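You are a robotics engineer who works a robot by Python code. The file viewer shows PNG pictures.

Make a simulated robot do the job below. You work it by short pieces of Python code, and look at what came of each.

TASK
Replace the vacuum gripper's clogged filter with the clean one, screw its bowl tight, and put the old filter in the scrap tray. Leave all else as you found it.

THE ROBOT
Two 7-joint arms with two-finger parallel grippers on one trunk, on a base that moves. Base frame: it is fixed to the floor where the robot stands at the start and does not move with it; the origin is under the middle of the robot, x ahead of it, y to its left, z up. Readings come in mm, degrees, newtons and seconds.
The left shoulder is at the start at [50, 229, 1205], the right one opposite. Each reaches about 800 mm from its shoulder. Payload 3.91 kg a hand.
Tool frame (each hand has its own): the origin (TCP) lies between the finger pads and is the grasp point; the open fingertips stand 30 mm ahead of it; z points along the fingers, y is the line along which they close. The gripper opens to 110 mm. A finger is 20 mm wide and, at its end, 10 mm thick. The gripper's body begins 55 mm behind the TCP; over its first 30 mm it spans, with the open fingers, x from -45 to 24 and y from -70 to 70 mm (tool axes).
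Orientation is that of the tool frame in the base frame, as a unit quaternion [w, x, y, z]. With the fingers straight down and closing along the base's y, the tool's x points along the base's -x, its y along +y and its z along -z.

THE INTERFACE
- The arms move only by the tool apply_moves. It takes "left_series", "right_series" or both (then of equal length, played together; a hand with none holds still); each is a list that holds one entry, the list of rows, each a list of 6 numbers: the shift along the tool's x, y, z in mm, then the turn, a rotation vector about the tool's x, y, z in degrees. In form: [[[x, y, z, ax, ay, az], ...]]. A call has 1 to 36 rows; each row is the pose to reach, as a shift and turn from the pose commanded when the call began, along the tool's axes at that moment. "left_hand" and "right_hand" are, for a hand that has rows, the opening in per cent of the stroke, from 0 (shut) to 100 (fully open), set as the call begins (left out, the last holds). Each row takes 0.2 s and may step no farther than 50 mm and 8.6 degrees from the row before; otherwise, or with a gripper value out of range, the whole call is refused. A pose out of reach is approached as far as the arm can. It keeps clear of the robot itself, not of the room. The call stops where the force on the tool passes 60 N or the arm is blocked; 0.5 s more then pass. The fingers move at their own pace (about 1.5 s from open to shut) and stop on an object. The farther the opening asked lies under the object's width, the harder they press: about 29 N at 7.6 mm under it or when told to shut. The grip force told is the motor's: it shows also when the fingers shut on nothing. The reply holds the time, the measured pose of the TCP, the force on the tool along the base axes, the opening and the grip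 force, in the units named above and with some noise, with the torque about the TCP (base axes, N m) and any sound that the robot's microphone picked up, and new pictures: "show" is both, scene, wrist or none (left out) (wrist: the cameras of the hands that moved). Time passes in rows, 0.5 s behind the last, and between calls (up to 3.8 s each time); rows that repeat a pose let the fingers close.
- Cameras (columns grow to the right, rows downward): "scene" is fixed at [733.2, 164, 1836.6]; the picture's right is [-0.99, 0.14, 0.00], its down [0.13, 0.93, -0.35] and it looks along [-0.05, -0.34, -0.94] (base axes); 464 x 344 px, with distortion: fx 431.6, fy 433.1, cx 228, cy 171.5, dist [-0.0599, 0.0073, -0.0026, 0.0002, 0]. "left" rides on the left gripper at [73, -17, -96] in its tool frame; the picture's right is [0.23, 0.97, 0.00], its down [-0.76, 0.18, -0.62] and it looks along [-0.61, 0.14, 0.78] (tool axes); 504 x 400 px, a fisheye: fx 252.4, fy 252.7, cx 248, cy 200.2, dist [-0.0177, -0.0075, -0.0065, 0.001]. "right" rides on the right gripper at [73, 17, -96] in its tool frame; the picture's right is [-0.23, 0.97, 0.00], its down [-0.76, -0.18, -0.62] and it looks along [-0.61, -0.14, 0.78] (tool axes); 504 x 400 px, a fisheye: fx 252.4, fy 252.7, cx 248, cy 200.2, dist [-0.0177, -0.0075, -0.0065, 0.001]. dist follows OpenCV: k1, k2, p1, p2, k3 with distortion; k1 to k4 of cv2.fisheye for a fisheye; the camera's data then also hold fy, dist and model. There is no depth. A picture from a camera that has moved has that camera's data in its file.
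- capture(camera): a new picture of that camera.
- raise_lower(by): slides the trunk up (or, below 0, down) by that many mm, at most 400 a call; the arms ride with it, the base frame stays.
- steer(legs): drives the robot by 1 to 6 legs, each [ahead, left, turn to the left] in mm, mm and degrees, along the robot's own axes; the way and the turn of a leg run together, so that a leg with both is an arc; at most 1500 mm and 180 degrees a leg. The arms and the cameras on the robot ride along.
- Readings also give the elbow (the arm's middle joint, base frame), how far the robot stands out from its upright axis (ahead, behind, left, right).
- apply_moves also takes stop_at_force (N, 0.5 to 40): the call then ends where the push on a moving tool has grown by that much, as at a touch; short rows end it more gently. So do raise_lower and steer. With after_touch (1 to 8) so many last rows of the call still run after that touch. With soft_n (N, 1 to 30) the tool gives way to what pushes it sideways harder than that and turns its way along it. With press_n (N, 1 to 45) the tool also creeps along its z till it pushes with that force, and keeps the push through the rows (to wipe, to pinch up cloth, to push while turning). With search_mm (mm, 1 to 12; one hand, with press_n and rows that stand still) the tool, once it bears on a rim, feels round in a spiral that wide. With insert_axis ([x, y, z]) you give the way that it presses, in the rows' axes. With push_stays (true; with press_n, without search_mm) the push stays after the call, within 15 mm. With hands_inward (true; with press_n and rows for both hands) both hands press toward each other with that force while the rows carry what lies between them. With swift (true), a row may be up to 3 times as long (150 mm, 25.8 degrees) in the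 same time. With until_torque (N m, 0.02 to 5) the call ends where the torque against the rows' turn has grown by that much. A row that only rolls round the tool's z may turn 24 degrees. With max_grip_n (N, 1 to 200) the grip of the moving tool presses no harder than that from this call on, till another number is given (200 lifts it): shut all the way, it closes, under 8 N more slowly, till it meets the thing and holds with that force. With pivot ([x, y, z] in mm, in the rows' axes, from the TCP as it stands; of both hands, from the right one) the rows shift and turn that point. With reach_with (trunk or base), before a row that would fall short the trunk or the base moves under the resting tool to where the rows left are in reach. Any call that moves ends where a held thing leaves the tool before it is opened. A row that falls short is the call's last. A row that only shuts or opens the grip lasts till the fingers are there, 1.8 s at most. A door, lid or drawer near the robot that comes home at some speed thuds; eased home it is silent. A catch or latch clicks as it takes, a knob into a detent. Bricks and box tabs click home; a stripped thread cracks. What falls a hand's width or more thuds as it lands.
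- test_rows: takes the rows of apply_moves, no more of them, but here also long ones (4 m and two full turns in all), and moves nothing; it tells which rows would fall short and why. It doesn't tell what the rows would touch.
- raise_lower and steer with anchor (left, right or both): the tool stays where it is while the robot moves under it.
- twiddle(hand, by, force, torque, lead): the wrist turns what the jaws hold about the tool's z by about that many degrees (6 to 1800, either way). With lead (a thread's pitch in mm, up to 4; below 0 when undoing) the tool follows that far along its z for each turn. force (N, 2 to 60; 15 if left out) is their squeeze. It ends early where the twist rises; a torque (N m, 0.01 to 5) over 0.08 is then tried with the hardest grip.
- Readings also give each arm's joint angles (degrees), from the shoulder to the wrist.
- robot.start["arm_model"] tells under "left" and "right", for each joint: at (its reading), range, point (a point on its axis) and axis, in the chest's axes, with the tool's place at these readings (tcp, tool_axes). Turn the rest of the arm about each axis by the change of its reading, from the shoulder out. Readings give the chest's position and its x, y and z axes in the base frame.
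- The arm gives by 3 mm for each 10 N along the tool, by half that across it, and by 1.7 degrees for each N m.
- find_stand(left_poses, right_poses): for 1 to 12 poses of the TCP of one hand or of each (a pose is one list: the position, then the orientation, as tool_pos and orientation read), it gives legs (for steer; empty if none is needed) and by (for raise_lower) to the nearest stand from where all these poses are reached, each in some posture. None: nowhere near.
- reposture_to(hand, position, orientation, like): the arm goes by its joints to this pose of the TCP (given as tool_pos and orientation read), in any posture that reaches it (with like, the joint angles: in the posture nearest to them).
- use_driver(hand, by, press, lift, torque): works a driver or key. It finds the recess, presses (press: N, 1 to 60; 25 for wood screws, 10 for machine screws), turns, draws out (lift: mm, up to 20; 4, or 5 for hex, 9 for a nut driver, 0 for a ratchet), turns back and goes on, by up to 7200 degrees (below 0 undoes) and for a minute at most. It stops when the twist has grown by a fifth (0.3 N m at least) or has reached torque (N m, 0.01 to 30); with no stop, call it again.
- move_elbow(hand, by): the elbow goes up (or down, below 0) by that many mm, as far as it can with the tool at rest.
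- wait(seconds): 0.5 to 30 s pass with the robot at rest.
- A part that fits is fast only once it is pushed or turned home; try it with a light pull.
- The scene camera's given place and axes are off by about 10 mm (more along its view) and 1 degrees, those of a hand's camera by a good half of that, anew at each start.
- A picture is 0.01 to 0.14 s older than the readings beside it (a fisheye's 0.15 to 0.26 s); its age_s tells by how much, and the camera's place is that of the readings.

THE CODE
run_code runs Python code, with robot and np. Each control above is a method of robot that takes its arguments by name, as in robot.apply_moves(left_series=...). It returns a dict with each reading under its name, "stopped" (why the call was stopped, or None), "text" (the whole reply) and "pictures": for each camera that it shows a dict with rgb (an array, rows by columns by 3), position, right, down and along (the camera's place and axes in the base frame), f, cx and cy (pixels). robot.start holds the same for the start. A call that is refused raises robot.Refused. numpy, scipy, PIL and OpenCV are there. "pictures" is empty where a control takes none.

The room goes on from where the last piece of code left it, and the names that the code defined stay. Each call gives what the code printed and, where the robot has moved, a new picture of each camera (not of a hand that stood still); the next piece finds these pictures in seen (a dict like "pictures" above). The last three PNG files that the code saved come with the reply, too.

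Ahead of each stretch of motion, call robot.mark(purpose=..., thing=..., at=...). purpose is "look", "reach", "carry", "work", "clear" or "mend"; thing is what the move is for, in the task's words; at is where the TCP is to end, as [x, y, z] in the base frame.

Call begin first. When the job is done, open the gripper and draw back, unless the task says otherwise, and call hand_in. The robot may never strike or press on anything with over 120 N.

Request:
begin()

```text
The code runs in /workdir/runs/start0.
time_s: 0.0
left_tool_pos: [470.7, 117.3, 1062.8]
left_orientation: [0.001, 0.0, 1.0, 0.0]
left_wrist_force: [-0.6, -0.5, 0.5]
left_moment: [-0.03, 0.02, -0.02]
left_width: 109.9
left_grip_force: 0.1
left_joint angles: [94.3, 32.1, -87.1, 95.9, -85.9, 94.7, -116.0]
left_elbow: [322.1, 377.9, 1225.9]
right_tool_pos: [368.7, -194.4, 1121.9]
right_orientation: [0.0, 0.0, 1.0, -0.001]
right_wrist_force: [-0.2, 0.8, -0.2]
right_moment: [-0.04, 0.0, -0.01]
right_width: 110.1
right_grip_force: 0.1
right_joint angles: [89.3, 50.7, -67.4, 120.6, -78.8, 109.0, -108.3]
right_elbow: [263.8, -456.0, 1212.8]
trunk travel left (down, up): [-425.0, 78.0]
robot x, y, heading: [-1.2, 2.7, -0.1]
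stands out: [517.0, 295.0, 438.0, 524.0]
chest position: [-0.0, 0.3, 1205.1]
chest axes: [[1.0, 0.0, 0.0], [0.0, 1.0, 0.0], [0.0, 0.0, 1.0]]
at 0 s; pictures: scene, right, left
```

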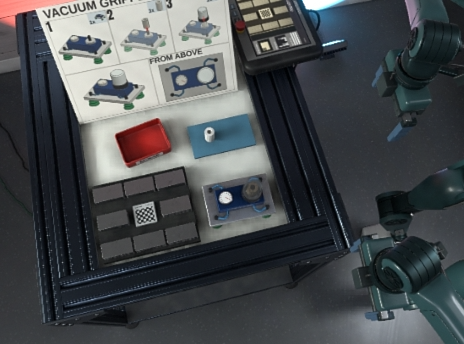

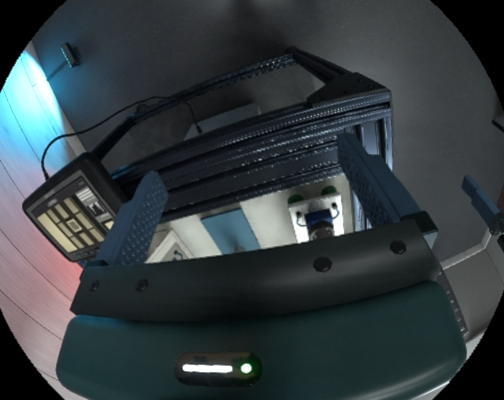

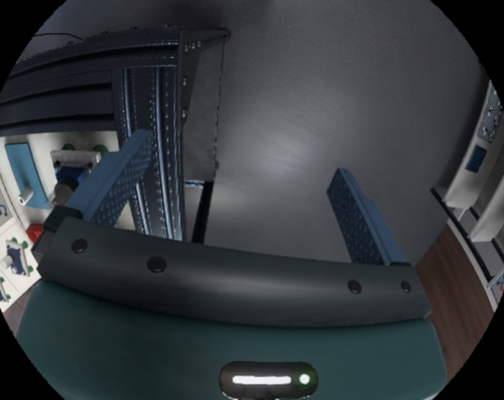

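```python
from PIL import Image
import cv2
print(robot.start.keys())
for k,v in robot.start['pictures'].items():
    print(k, {a:b for a,b in v.items() if a!='rgb'})
def save(rgb,name,box=None,s=3):
    im=Image.fromarray(np.asarray(rgb).astype(np.uint8))
    if box: im=im.crop(box)
    im=im.resize((int(im.width*s),int(im.height*s)),Image.BICUBIC); im.save(name)
caps=[robot.capture(camera='scene') for i in range(8)]
print(caps[0].keys())
avg=np.mean([c['pictures']['scene']['rgb'].astype(float) for c in caps],0)
save(avg,'a.png',(30,0,260,130),5)
save(avg,'b.png',(170,100,300,240),8)
save(avg,'c.png',None,2.5)
print(robot.start['arm_model'])
```

```text
dict_keys(['stopped', 'text', 'time_s', 'left_tool_pos', 'left_orientation', 'left_wrist_force', 'left_moment', 'left_width', 'left_grip_force', 'left_joint angles', 'left_elbow', 'right_tool_pos', 'right_orientation', 'right_wrist_force', 'right_moment', 'right_width', 'right_grip_force', 'right_joint angles', 'right_elbow', 'trunk travel left (down, up)', 'robot x, y, heading', 'stands out', 'chest position', 'chest axes', 'pictures', 'arm_model'])
scene {'position': array([ 733.2,  164. , 1836.6]), 'right': array([-0.9901,  0.1406,  0.    ]), 'down': array([ 0.1318,  0.9281, -0.3483]), 'along': array([-0.049 , -0.3449, -0.9374]), 'f': 431.6, 'cx': 228.0, 'cy': 171.5, 'fy': 433.1, 'dist': array([-0.0599,  0.0073, -0.0026,  0.0002,  0.    ]), 'model': 'radial', 'age_s': 0.037}
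right {'position': array([ 295.7, -179.6, 1217. ]), 'right': array([0.2285, 0.9735, 0.0014]), 'down': array([ 0.7609, -0.1795,  0.6236]), 'along': array([ 0.6073, -0.1414, -0.7818]), 'f': 252.4, 'cx': 248.0, 'cy': 200.2, 'fy': 252.7, 'dist': array([-0.0177, -0.0075, -0.0065,  0.001 ]), 'model': 'fisheye', 'age_s': 0.249}
left {'position': array([ 398. ,  100.5, 1158.2]), 'right': array([-0.2269,  0.974 , -0.0024]), 'down': array([0.7613, 0.1789, 0.6232]), 'along': array([ 0.6073,  0.1395, -0.7821]), 'f': 252.4, 'cx': 248.0, 'cy': 200.2, 'fy': 252.7, 'dist': array([-0.0177, -0.0075, -0.0065,  0.001 ]), 'model': 'fisheye', 'age_s': 0.18}
dict_keys(['stopped', 'text', 'taken', 'pictures'])
{'left': {'at': [94.28, 32.14, -87.1, 95.89, -85.89, 94.75, -115.99], 'range': [[-66.0, 170.0], [-23.0, 147.0], [-147.0, 147.0], [2.0, 144.0], [-164.0, 164.0], [-115.0, 115.0], [-172.0, 172.0]], 'point': [[50.0, 164.6, 0.0], [50.0, 229.0, 0.0], [128.5, 278.5, 5.9], [322.3, 377.0, 21.4], [382.1, 299.8, 30.8], [471.1, 117.1, 47.8], [471.2, 117.1, -7.2]], 'axis': [[0.0, -1.0, 0.0], [-0.0746, 0.0, 0.9972], [-0.8444, -0.5319, -0.0632], [0.1014, -0.0429, -0.9939], [-0.4365, 0.8958, -0.0832], [0.8989, 0.4381, 0.0007], [-0.0008, 0.0001, 1.0]], 'slides': [False, False, False, False, False, False, False], 'tcp': [471.3, 117.1, -142.2], 'tool_axes': [[-1.0, 0.0001, -0.0008], [0.0001, 1.0, -0.0001], [0.0008, -0.0001, -1.0]]}, 'right': {'at': [89.25, 50.7, -67.45, 120.63, -78.8, 109.04, -108.28], 'range': [[-66.0, 170.0], [-23.0, 147.0], [-147.0, 147.0], [2.0, 144.0], [-164.0, 164.0], [-115.0, 115.0], [-172.0, 172.0]], 'point': [[50.0, -164.6, 0.0], [50.0, -229.0, 0.0], [108.9, -301.0, -0.8], [260.7, -457.2, 4.9], [307.4, -378.4, 39.9], [367.9, -195.3, 106.5], [367.9, -195.3, 51.5]], 'axis': [[0.0, -1.0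, 0.0], [-0.013, 0.0, -0.9999], [0.6333, -0.7739, -0.0082], [-0.2847, -0.2429, 0.9273], [0.2966, 0.8976, 0.3262], [-0.9495, 0.3137, 0.0], [-0.0001, -0.0001, -1.0]], 'slides': [False, False, False, False, False, False, False], 'tcp': [367.9, -195.3, -83.5], 'tool_axes': [[-1.0, 0.0001, 0.0001], [0.0001, 1.0, -0.0001], [-0.0001, -0.0001, -1.0]]}}
at 0 s; pictures: a.png, b.png, c.png
```

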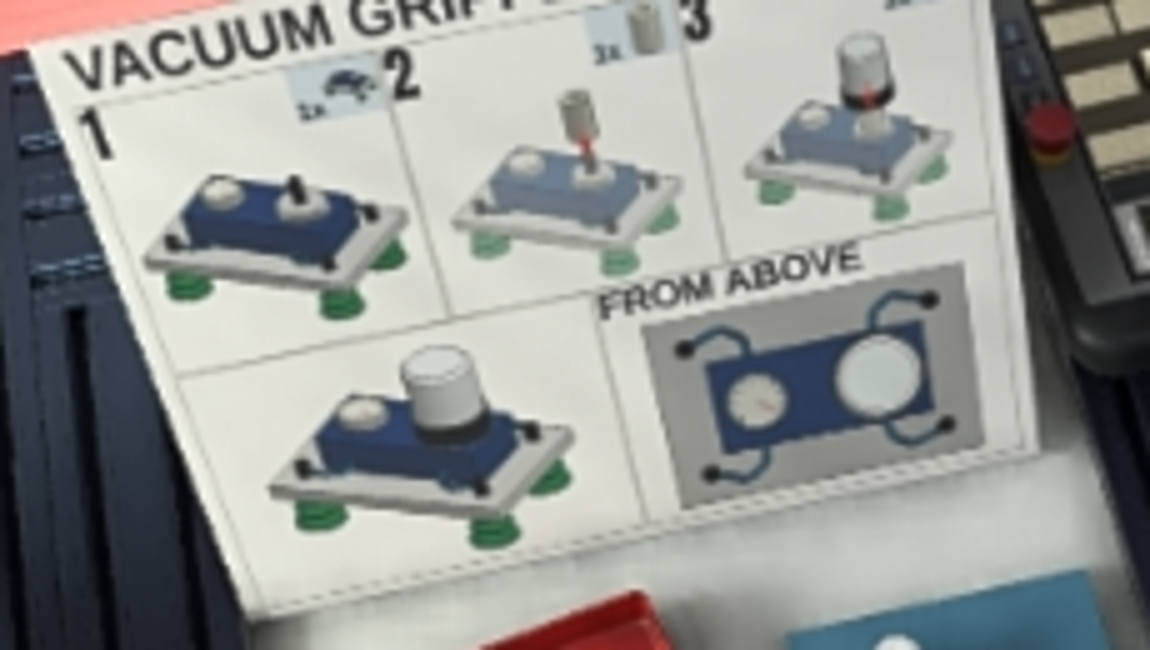

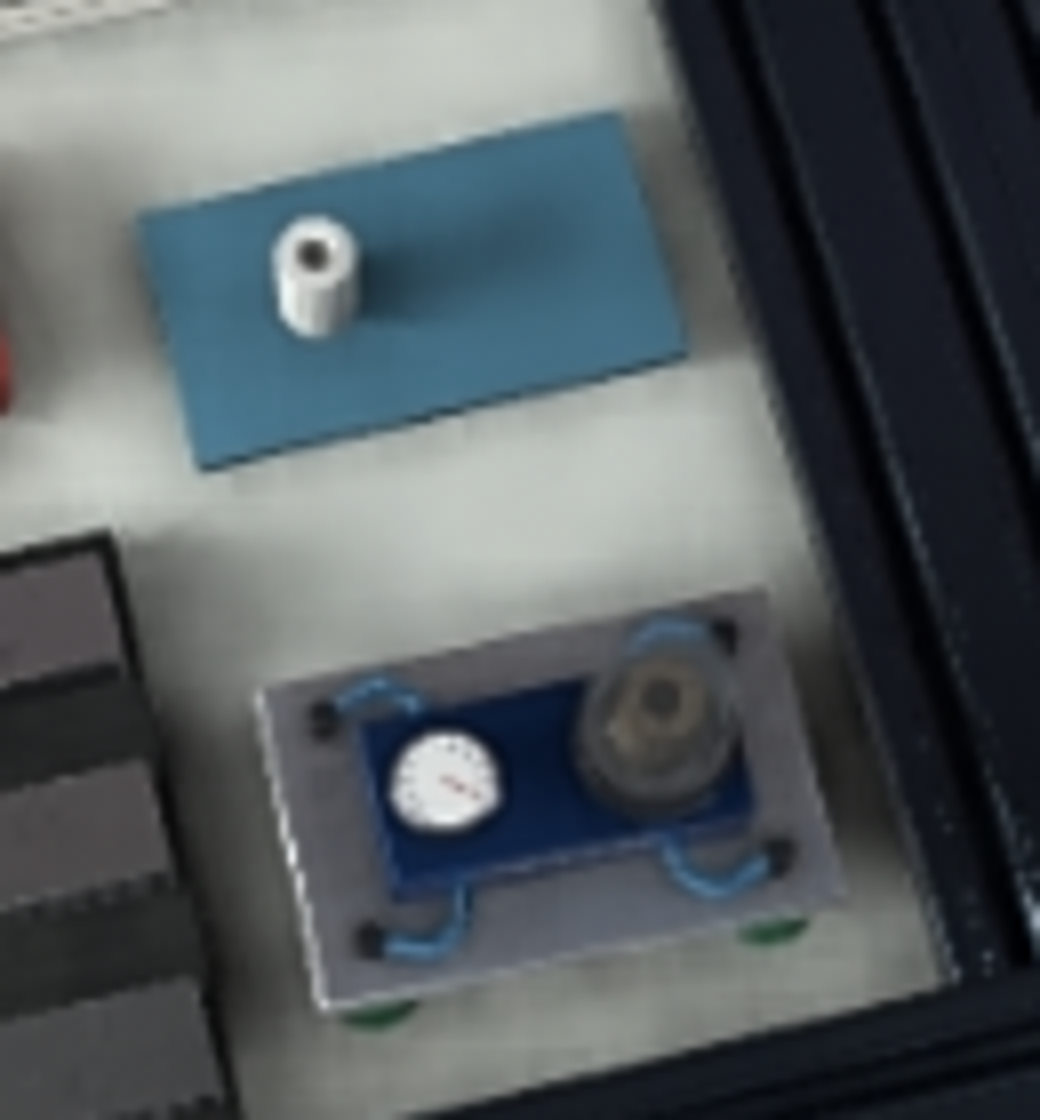

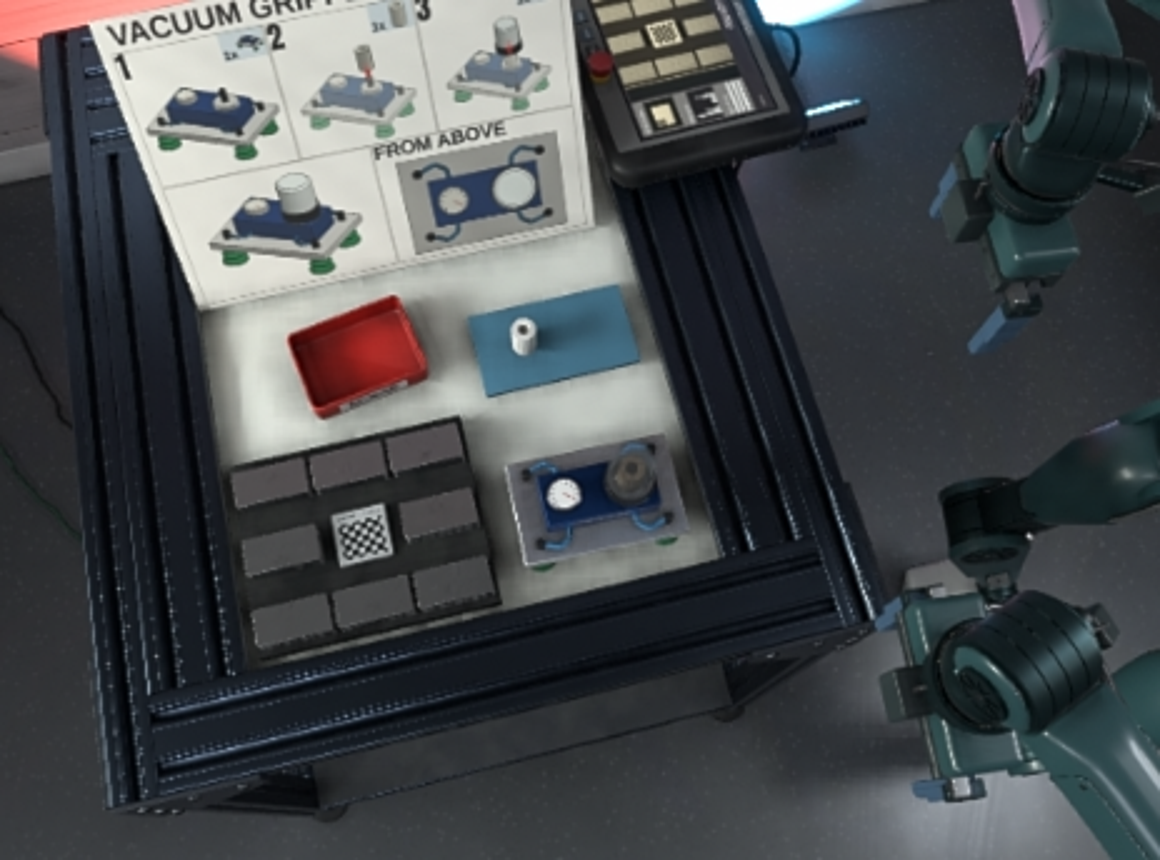

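```python
def avgcap(cam,n=6):
    cs=[robot.capture(camera=cam)['pictures'][cam] for i in range(n)]
    p=dict(cs[-1]); p['rgb']=np.mean([c['rgb'].astype(float) for c in cs],0); return p
S0=avgcap('scene',8);R0=avgcap('right');L0=avgcap('left')
def gam(rgb,g=0.7): return 255*(np.asarray(rgb,float)/255)**g
save(gam(R0['rgb']),'a.png',(140,150,380,280),5)
save(gam(L0['rgb']),'b.png',(0,110,160,310),5)
save(gam(S0['rgb']),'c.png',(100,100,230,180),8)
def ray(p,u,v):
    K=np.array([[p['f'],0,p['cx']],[0,p['fy'],p['cy']],[0,0,1]])
    pt=np.array([[[u,v]]],float)
    if p['model']=='fisheye': n=cv2.fisheye.undistortPoints(pt,K,np.array(p['dist'],float))[0,0]
    else: n=cv2.undistortPoints(pt,K,np.array(p['dist'],float))[0,0]
    d=n[0]*np.array(p['right'])+n[1]*np.array(p['down'])+np.array(p['along'])
    return np.array(p['position'],float),d/np.linalg.norm(d)
def proj(p,X):
    X=np.atleast_2d(np.array(X,float))-p['position']
    c=np.stack([X@p['right'],X@p['down'],X@p['along']],1)
    K=np.array([[p['f'],0,p['cx']],[0,p['fy'],p['cy']],[0,0,1]])
    if p['model']=='fisheye':
        r=np.hypot(c[:,0],c[:,1]); th=np.arctan2(r,c[:,2]);k=p['dist']
        td=th*(1+k[0]*th**2+k[1]*th**4+k[2]*th**6+k[3]*th**8)
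        return np.stack([p['f']*td*c[:,0]/r+p['cx'],p['fy']*td*c[:,1]/r+p['cy']],1)
    return cv2.projectPoints(c,np.zeros(3),np.zeros(3),K,np.array(p['dist'],float))[0][:,0]
def tri(*obs):
    A=np.zeros((3,3));b=np.zeros(3);rs=[]
    for p,u,v in obs:
        o,d=ray(p,u,v);M=np.eye(3)-np.outer(d,d);A+=M;b+=M@o;rs.append((o,M))
    X=np.linalg.solve(A,b);return X.round(1),[round(float(np.linalg.norm(M@(X-o))),1) for o,M in rs]
def onz(p,u,v,z):
    o,d=ray(p,u,v);return (o+d*(z-o[2])/d[2]).round(1)
```

```text
at 0 s; pictures: a.png, b.png, c.png
```

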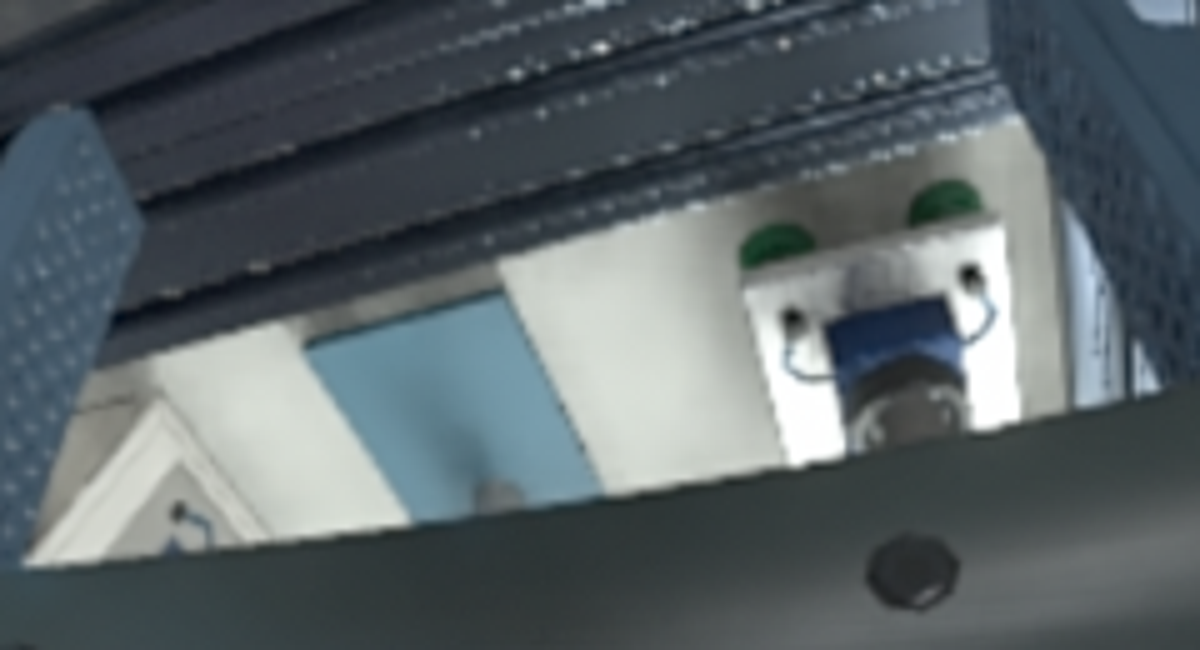

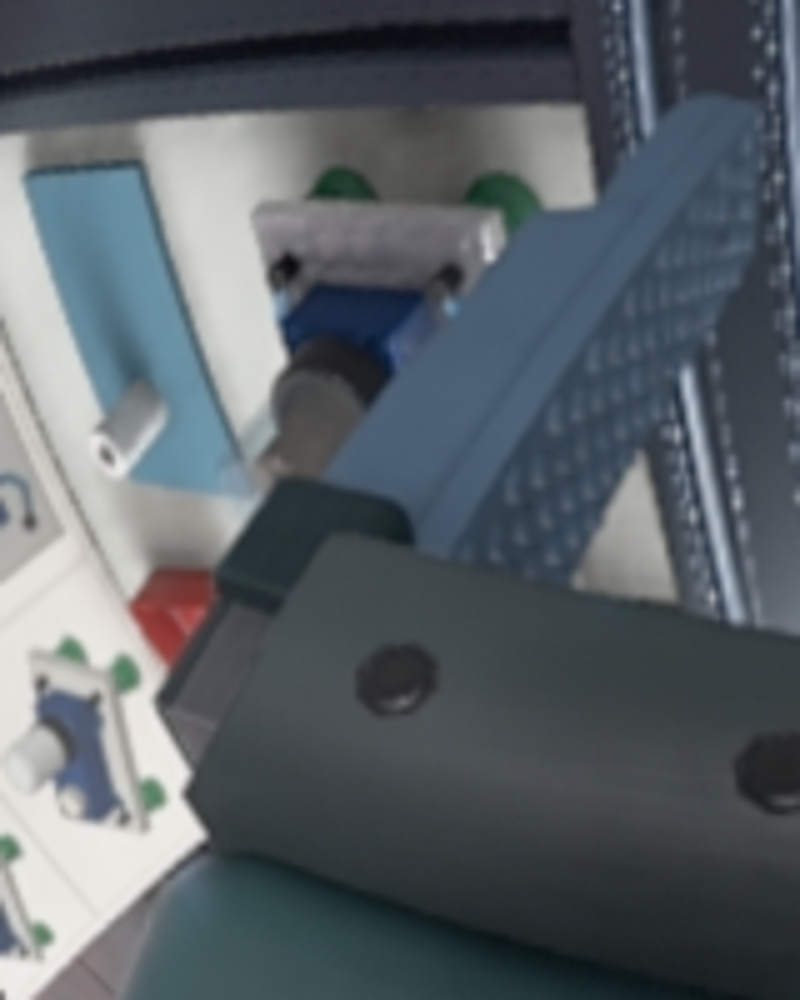

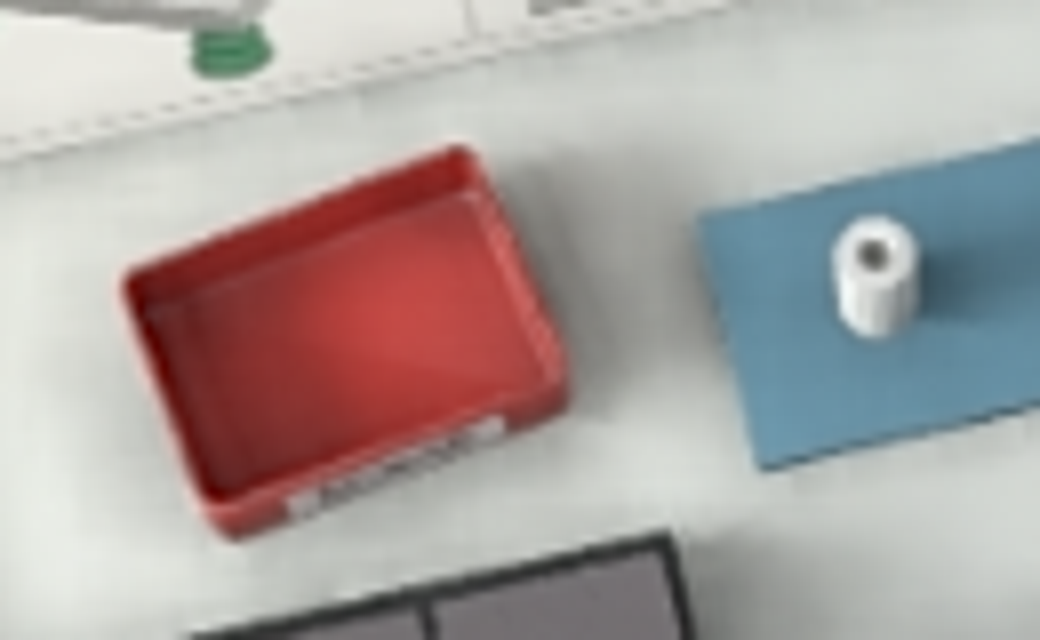

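```python
print('mat a',tri((S0,246.75,113.5),(R0,200.5,218.5),(L0,4.9,144.5)))
print('mat b',tri((S0,255.5,143.75),(R0,240.1,207.5),(L0,27.7,141.9)))
print('mat c',tri((S0,194.9,158.4),(L0,49.9,208.9)))
print('plate a',tri((S0,265.1,173.25),(R0,288.3,207.5),(L0,50.1,152.5)))
print('plate b',tri((S0,275.1,211),(R0,340.1,194.5)))
print('filter top',tri((S0,208.75,131.25),(L0,20.7,200.7)))
print('fit a',tri((S0,170+721/8-.5,100+632/8-.5),(R0,140+793/5-.5,150+320/5-.5),(L0,285/5-.5,110+270/5-.5)))
print('fit b',tri((S0,170+778/8-.5,100+857/8-.5),(R0,140+971/5-.5,150+275/5-.5),(L0,449/5-.5,110+278/5-.5)))
```

```text
mat a (array([ 609.9, -351.8,  847.1]), [1.8, 2.3, 2.7])
mat b (array([ 600.6, -266.6,  844.5]), [2.5, 1.2, 2.7])
mat c (array([ 756.7, -246.2,  850. ]), [1.9, 1.9])
plate a (array([ 595.1, -175. ,  875.2]), [2.3, 0.8, 2.3])
plate b (array([588.5, -78.5, 873.2]), [0.9, 0.9])
filter top (array([ 714.3, -295.9,  888.1]), [1.6, 1.6])
fit a (array([ 610.6, -160.5,  879.7]), [1.4, 2.0, 1.9])
fit b (array([605.4, -92.2, 877.6]), [1.7, 0.9, 2.1])
at 0 s; pictures: none, as the robot has not moved
```

```python
def sb(X,Y): return (170+X/8-.5,100+Y/8-.5)
for n,(X,Y),z in [('pl -x-y',(765,590),875),('pl -x+y',(845,892),875),('pl +x+y',(325,1010),875),('pl +x-y',(257,690),875),
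  ('gauge',(444,781),905),('blk',(358,718),897),('blk',(396,893),897),('blk',(757,815),897),('bowl ring',(657,745),905),('filt top',(663,697),945),
  ('clean top',(314,254),888),('clean bot',(319,300),847),('frame',(952,975),850),('pal',(108,535),860),('pal',(240,1115),860)]:
    print(n,onz(S0,*sb(X,Y),z))
def sc(X,Y): return (100+X/8-.5,100+Y/8-.5)
for X,Y in [(122,275),(463,143),(572,370),(215,510)]: print('tray',onz(S0,*sc(X,Y),875))
for X,Y in [(203,307),(594,224),(93,22),(628,185),(805,140),(600,65),(875,620),(738,170),(110,810)]: print('misc',X,Y,onz(S0,X/2.5,Y/2.5,850),onz(S0,X/2.5,Y/2.5,950))
save(gam(S0['rgb']),'a.png',(195,165,285,235),12)
save(gam(S0['rgb']),'b.png',(85,60,160,115),14)
save(gam(S0['rgb']),'c.png',(115,0,220,60),10)
```

```text
pl -x-y [ 596.3 -173.   875. ]
pl -x+y [589.1 -78.8 875. ]
pl +x+y [741.7 -65.6 875. ]
pl +x-y [ 749.3 -163.3  875. ]
gauge [ 699.8 -118.9  905. ]
blk [ 721.3 -143.4  897. ]
blk [717.4 -90.8 897. ]
blk [613.1 -98.9 897. ]
bowl ring [ 638.7 -120.9  905. ]
filt top [ 639.  -121.9  945. ]
clean top [ 715.3 -294.5  888. ]
clean bot [ 715.  -298.2  847. ]
frame [558.7 -55.9 850. ]
pal [ 788.4 -223.7  860. ]
pal [769.8 -42.2 860. ]
tray [ 945.7 -326.5  875. ]
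tray [ 837.4 -356.8  875. ]
tray [ 810.9 -275.2  875. ]
tray [ 921.7 -244.8  875. ]
misc 203 307 [1035.7 -383.   850. ] [1005.  -327.5  950. ]
misc 594 224 [ 624.5 -421.7  850. ] [ 635.6 -362.4  950. ]
misc 93 22 [1158.2 -771.1  850. ] [1115.2 -676.3  950. ]
misc 628 185 [ 581.5 -463.8  850. ] [ 596.9 -400.2  950. ]
misc 805 140 [ 381.2 -493.7  850. ] [ 416.9 -427.   950. ]
misc 600 65 [ 587.5 -623.   850. ] [ 602.2 -543.3  950. ]
misc 875 620 [429.7  26.4 850. ] [460.5  40.3 950. ]
misc 738 170 [ 461.4 -466.   850. ] [ 488.9 -402.2  950. ]
misc 110 810 [1131.8   97.4  850. ] [1091.4  104.2  950. ]
at 0 s; pictures: a.png, b.png, c.png
```

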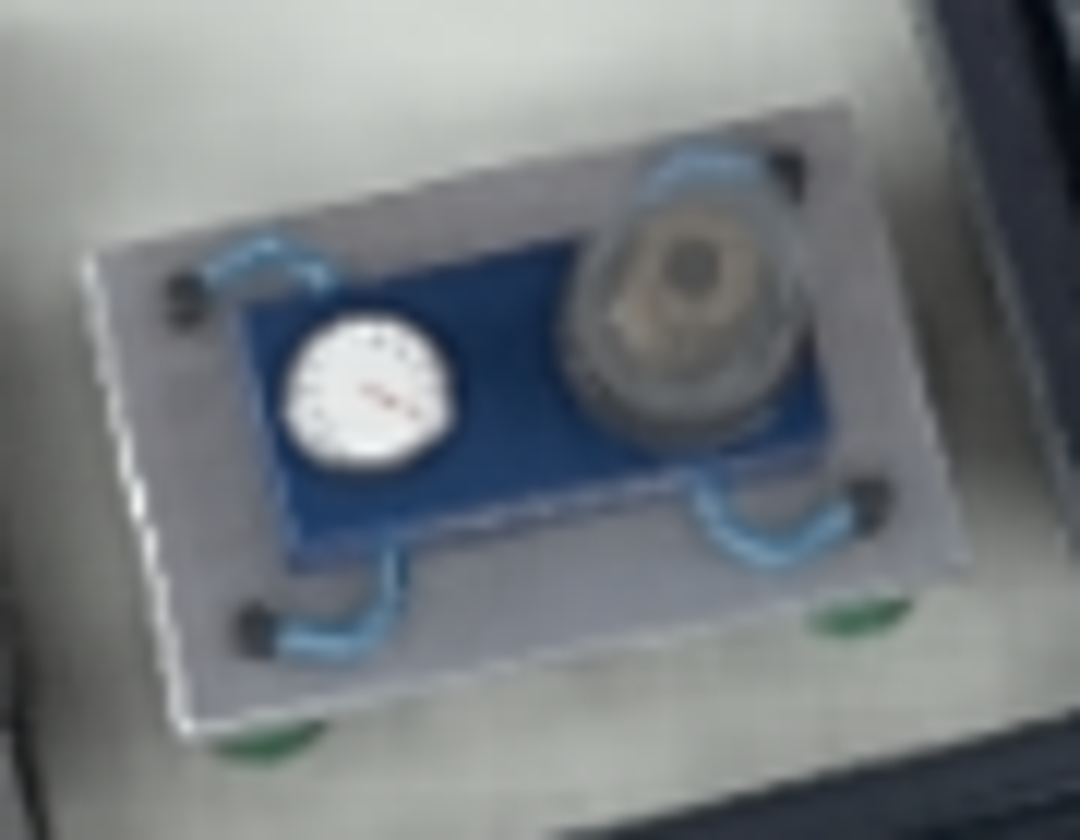

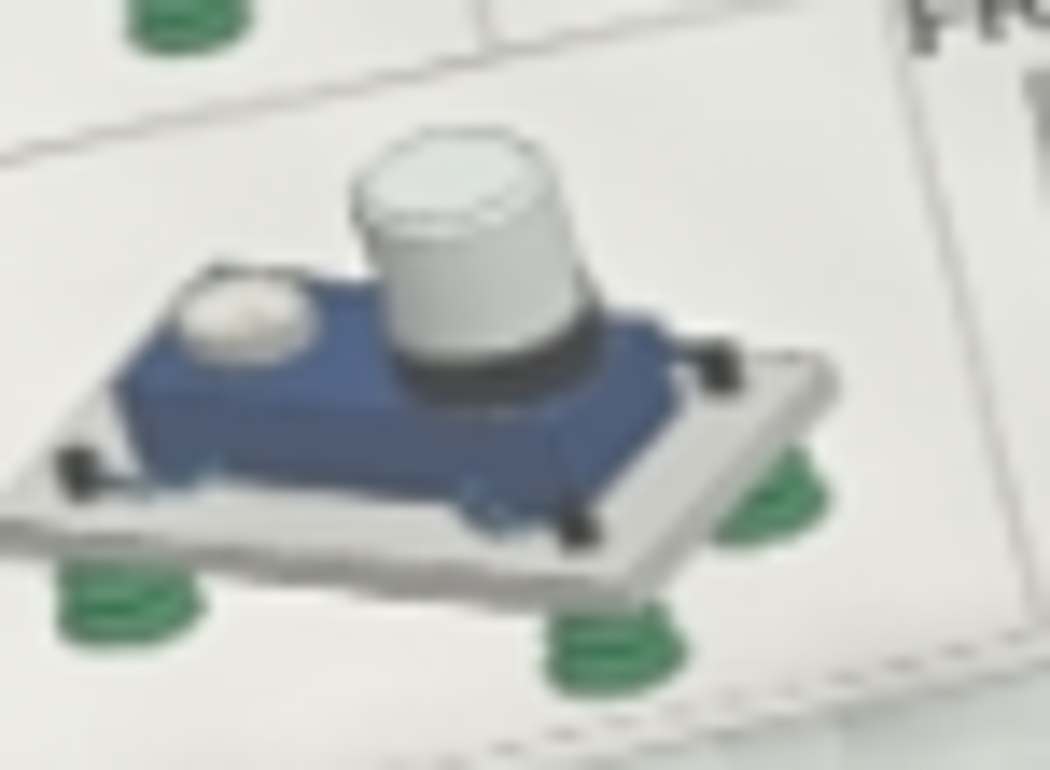

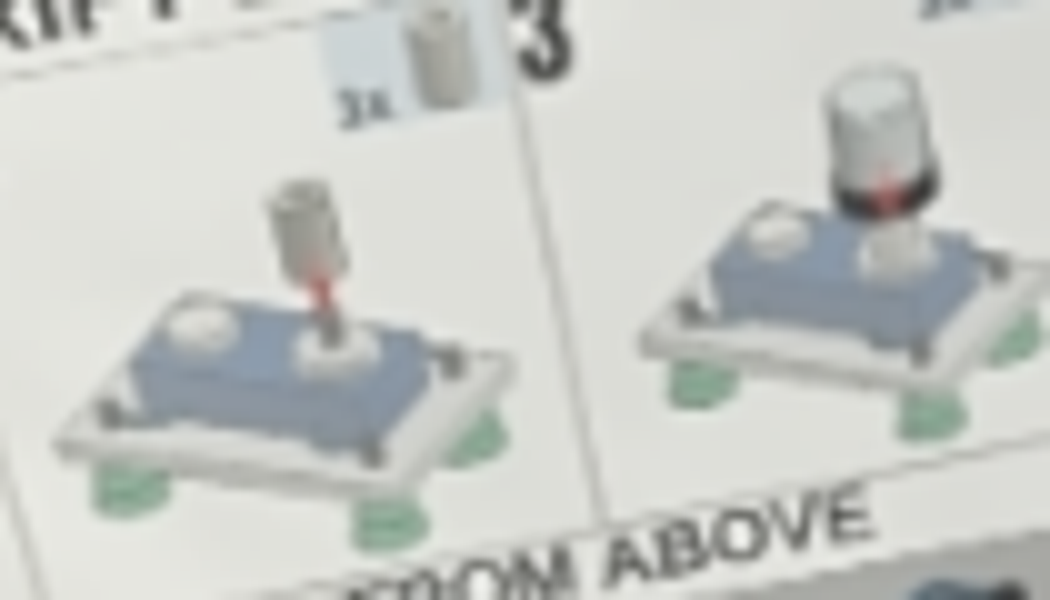

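```python
save(gam(R0['rgb'],0.5),'a.png',None,2.5)
save(gam(L0['rgb'],0.5),'b.png',None,2.5)
save(gam(S0['rgb'],0.5),'c.png',(230,0,464,344),3.5)
from scipy.spatial.transform import Rotation as Rot
def q2R(q): return Rot.from_quat([q[1],q[2],q[3],q[0]])
def R2q(R): q=R.as_quat(); return [float(q[3]),float(q[0]),float(q[1]),float(q[2])]
D=q2R([0,0,1,0])
def ori(yaw=0,tilt=0):
    # tilt>0: fingers lean forward (+x before yaw)
    return Rot.from_euler('z',yaw,degrees=True)*Rot.from_euler('y',-tilt,degrees=True)*D
print(ori(0,30).as_matrix().round(2))
def P(p,R): return [float(a) for a in p]+R2q(R)
for nm,kw in [('A',dict(left_poses=[P([639,-121,940],ori()),P([639,-121,1020],ori())],right_poses=[P([639,-121,940],ori()),P([715,-296,890],ori()),P([870,-300,900],ori())])),
 ('B',dict(left_poses=[P([639,-121,940],ori()),P([639,-121,1020],ori())],right_poses=[P([639,-121,940],ori()),P([715,-296,890],ori()),P([860,-300,900],ori(0,35))])),
 ('C',dict(left_poses=[P([639,-121,940],ori()),P([639,-121,1020],ori())],right_poses=[P([639,-121,940],ori()),P([715,-296,890],ori())])),
 ('D',dict(right_poses=[P([639,-121,940],ori()),P([715,-296,890],ori()),P([860,-300,900],ori(0,35))]))]:
    r=robot.find_stand(**kw); print(nm,r['text'] if r else r)
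```

```text
[[-0.87  0.    0.5 ]
 [ 0.    1.    0.  ]
 [-0.5   0.   -0.87]]
A legs: None
by: None
B legs: None
by: None
C legs: None
by: None
D legs: [[75.0, -75.0, 0.0], [0.0, 0.0, 30.0]]
by: -100.0
at 0 s; pictures: scene, a.png, b.png, c.png
```

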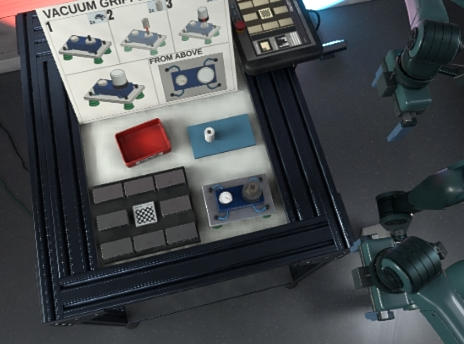

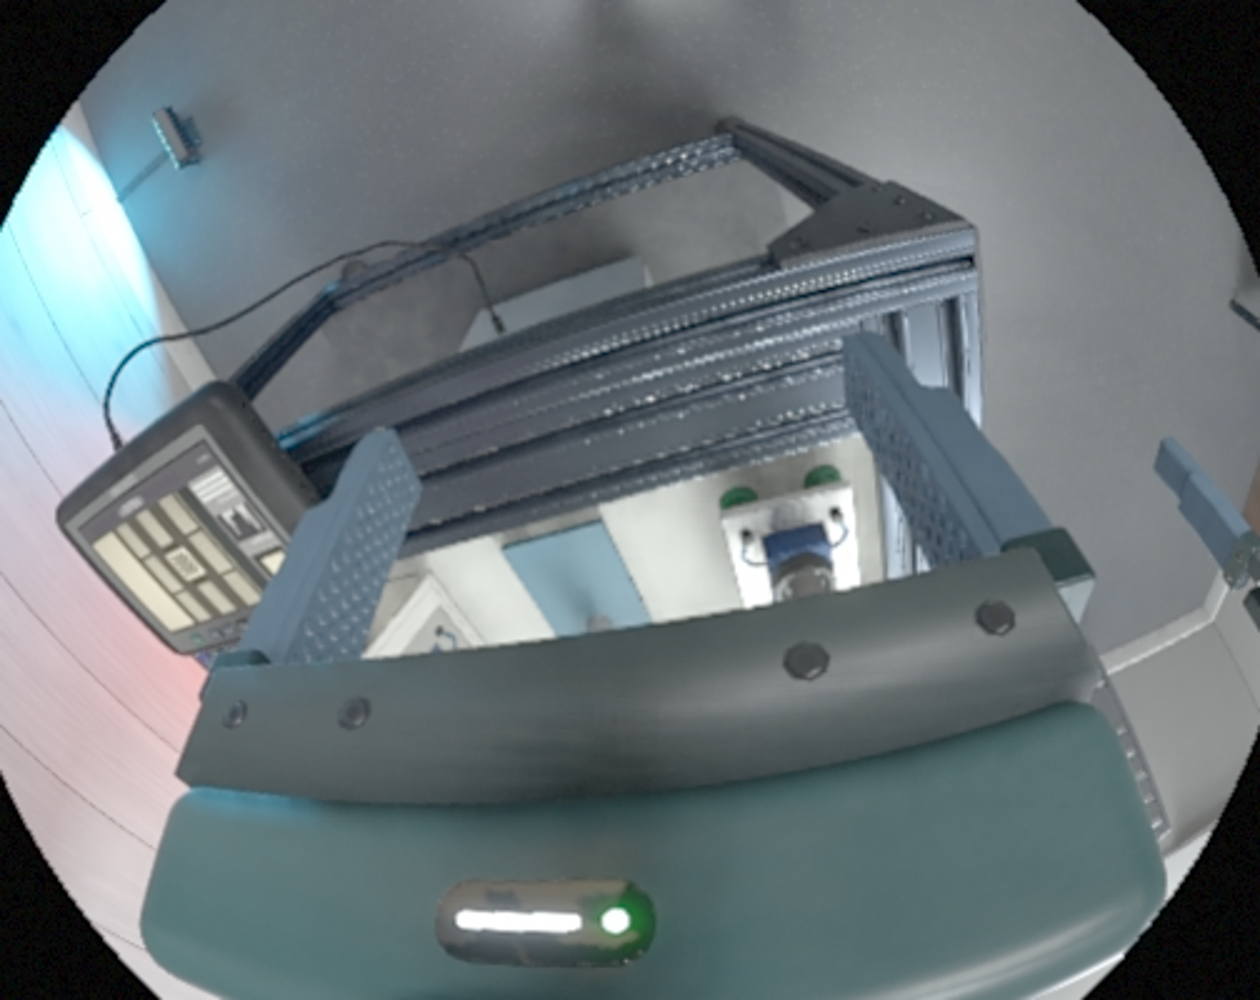

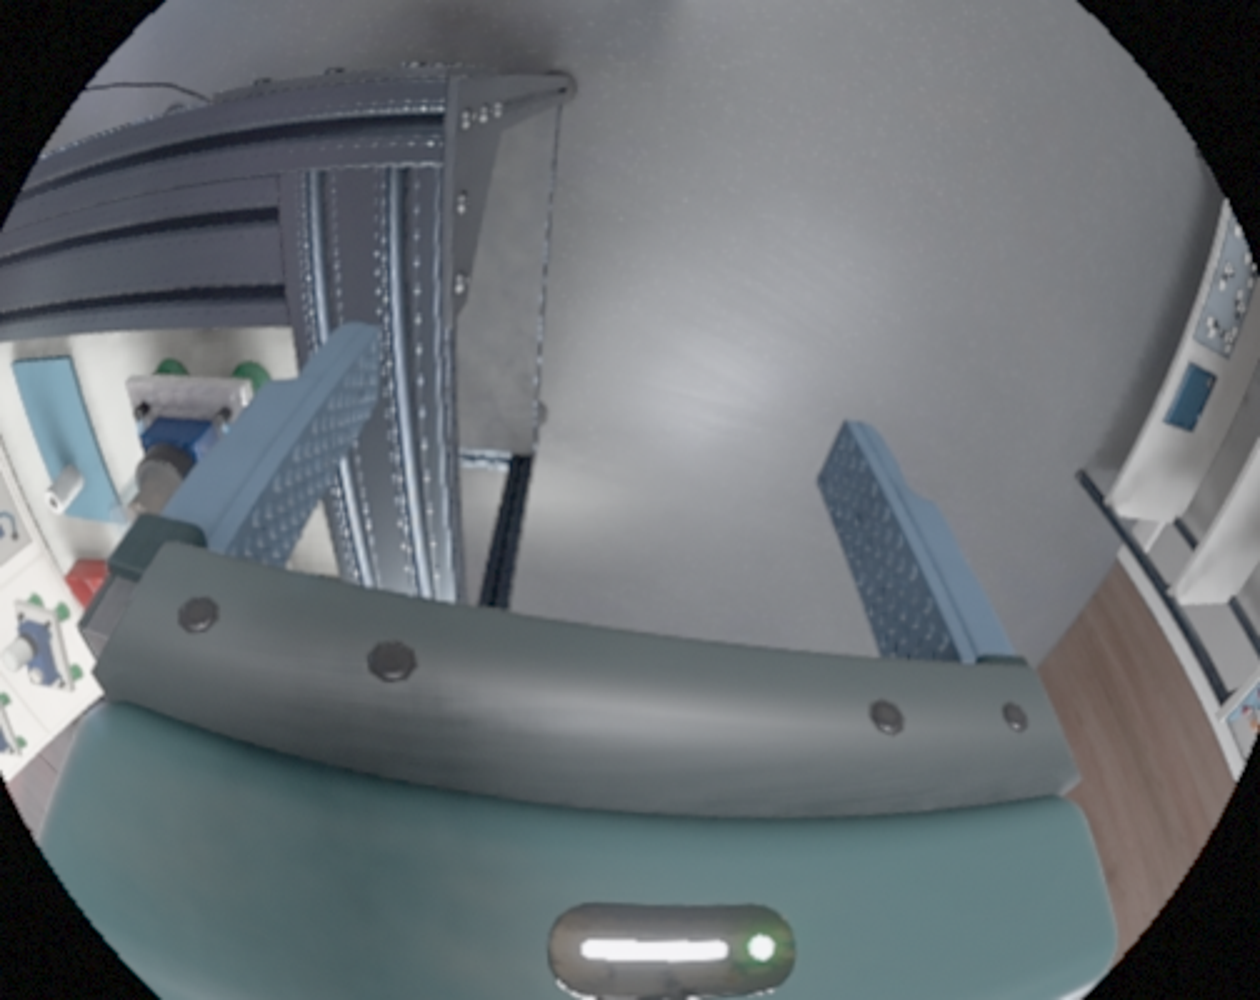

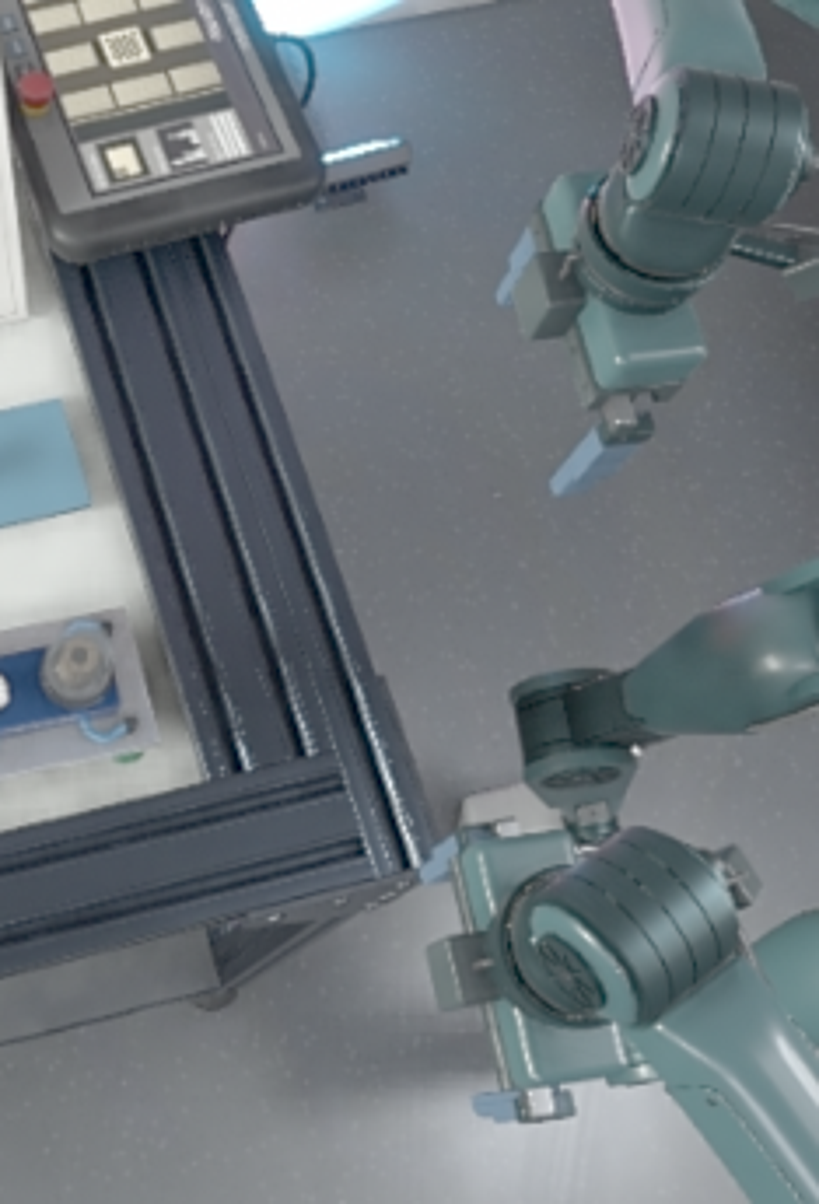

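```python
for X,Y,z in [(465,800,30),(545,790,30),(515,700,100),(210,1000,0)]: print(onz(S0,230+X/3.5,Y/3.5,z))
for nm,kw in [('L',dict(left_poses=[P([639,-121,940],ori()),P([639,-121,1020],ori())])),
 ('R',dict(right_poses=[P([639,-121,940],ori()),P([715,-296,890],ori())])),
 ('Rt',dict(right_poses=[P([639,-121,940],ori()),P([715,-296,890],ori()),P([870,-300,900],ori())])),
 ('LR',dict(left_poses=[P([639,-121,940],ori())],right_poses=[P([715,-296,890],ori())])),
 ('LR2',dict(left_poses=[P([639,-121,940],ori())],right_poses=[P([860,-300,900],ori(0,40))])),
 ('LR3',dict(left_poses=[P([639,-121,940],ori())],right_poses=[P([860,-300,900],ori(0,20))])),
 ('LR4',dict(left_poses=[P([639,-121,940],ori())],right_poses=[P([860,-300,900],ori(0,0))])),
 ]:
    r=robot.find_stand(**kw); print(nm,r['text'].replace('\n',' '))
```

```text
[ 103.1 -161.3   30. ]
[   1.6 -158.8   30. ]
[  37.3 -259.2  100. ]
[453.  25.   0.]
L legs: [[75.0, -75.0, 0.0], [0.0, 0.0, -30.0]] by: 0.0
R legs: [[75.0, -75.0, 0.0], [0.0, 0.0, 30.0]] by: -100.0
Rt legs: [[675.0, 375.0, 0.0]] by: 0.0
LR legs: [[75.0, -300.0, 0.0], [0.0, 0.0, 15.0]] by: -100.0
LR2 legs: None by: None
LR3 legs: None by: None
LR4 legs: None by: None
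at 0 s; pictures: scene
```

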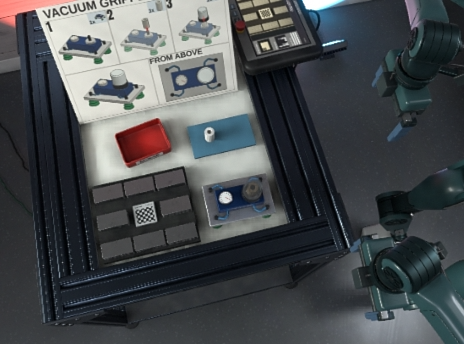

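```python
robot.mark(purpose="reach",thing="vacuum gripper's bowl",at=[552,35,1063])
r=robot.steer(legs=[[100,-215,15]])
print(r['text'])
last=r
```

```text
time_s: 2.8
left_tool_pos: [552.0, 32.3, 1063.3]
left_orientation: [0.001, -0.13, 0.992, 0.001]
left_wrist_force: [0.1, -0.5, 0.1]
left_moment: [0.02, -0.01, 0.01]
left_width: 109.9
left_grip_force: 0.1
left_joint angles: [94.3, 32.1, -87.1, 95.9, -85.9, 94.7, -116.0]
left_elbow: [339.7, 247.3, 1228.4]
right_tool_pos: [533.2, -294.9, 1120.8]
right_orientation: [-0.001, -0.13, 0.992, 0.0]
right_wrist_force: [0.1, 0.1, 0.1]
right_moment: [-0.01, 0.03, 0.0]
right_width: 110.1
right_grip_force: 0.1
right_joint angles: [89.3, 50.7, -67.5, 120.6, -78.8, 109.0, -108.3]
right_elbow: [494.6, -577.8, 1208.2]
trunk travel left (down, up): [-425.0, 78.0]
robot x, y, heading: [122.7, -200.9, 14.8]
stands out: [517.0, 295.0, 438.0, 524.0]
chest position: [128.2, -200.9, 1205.5]
chest axes: [[0.9663, 0.2573, 0.0], [-0.2573, 0.9663, 0.0002], [0.0, -0.0002, 1.0]]
at 3 s; pictures: scene, right, left
```

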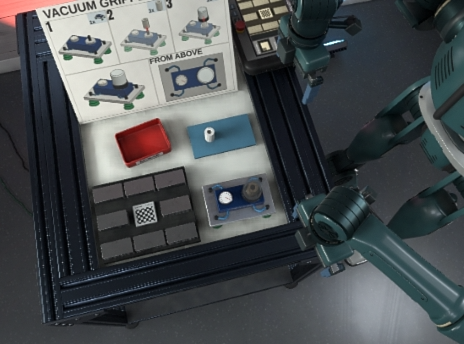

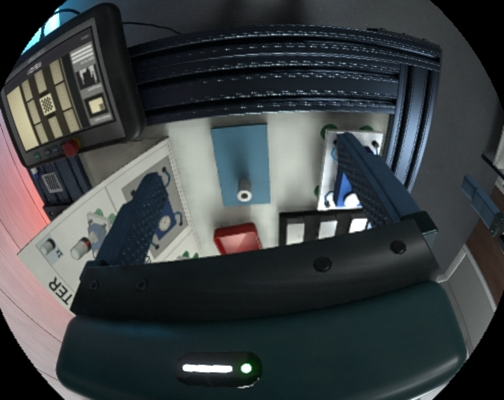

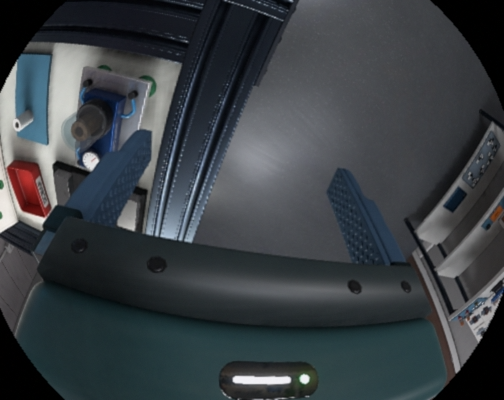

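```python
S1=avgcap('scene',8);R1=avgcap('right');L1=avgcap('left')
save(gam(L1['rgb']),'a.png',(0,40,170,220),6)
save(gam(R1['rgb']),'b.png',(190,105,400,265),6)
save(gam(L1['rgb']),'c.png',(50,60,150,180),10)
print(L1['position'],R1['position'])
```

```text
[ 484.5   -1.9 1158.6] [ 458.8 -298.9 1218. ]
at 3 s; pictures: a.png, b.png, c.png
```

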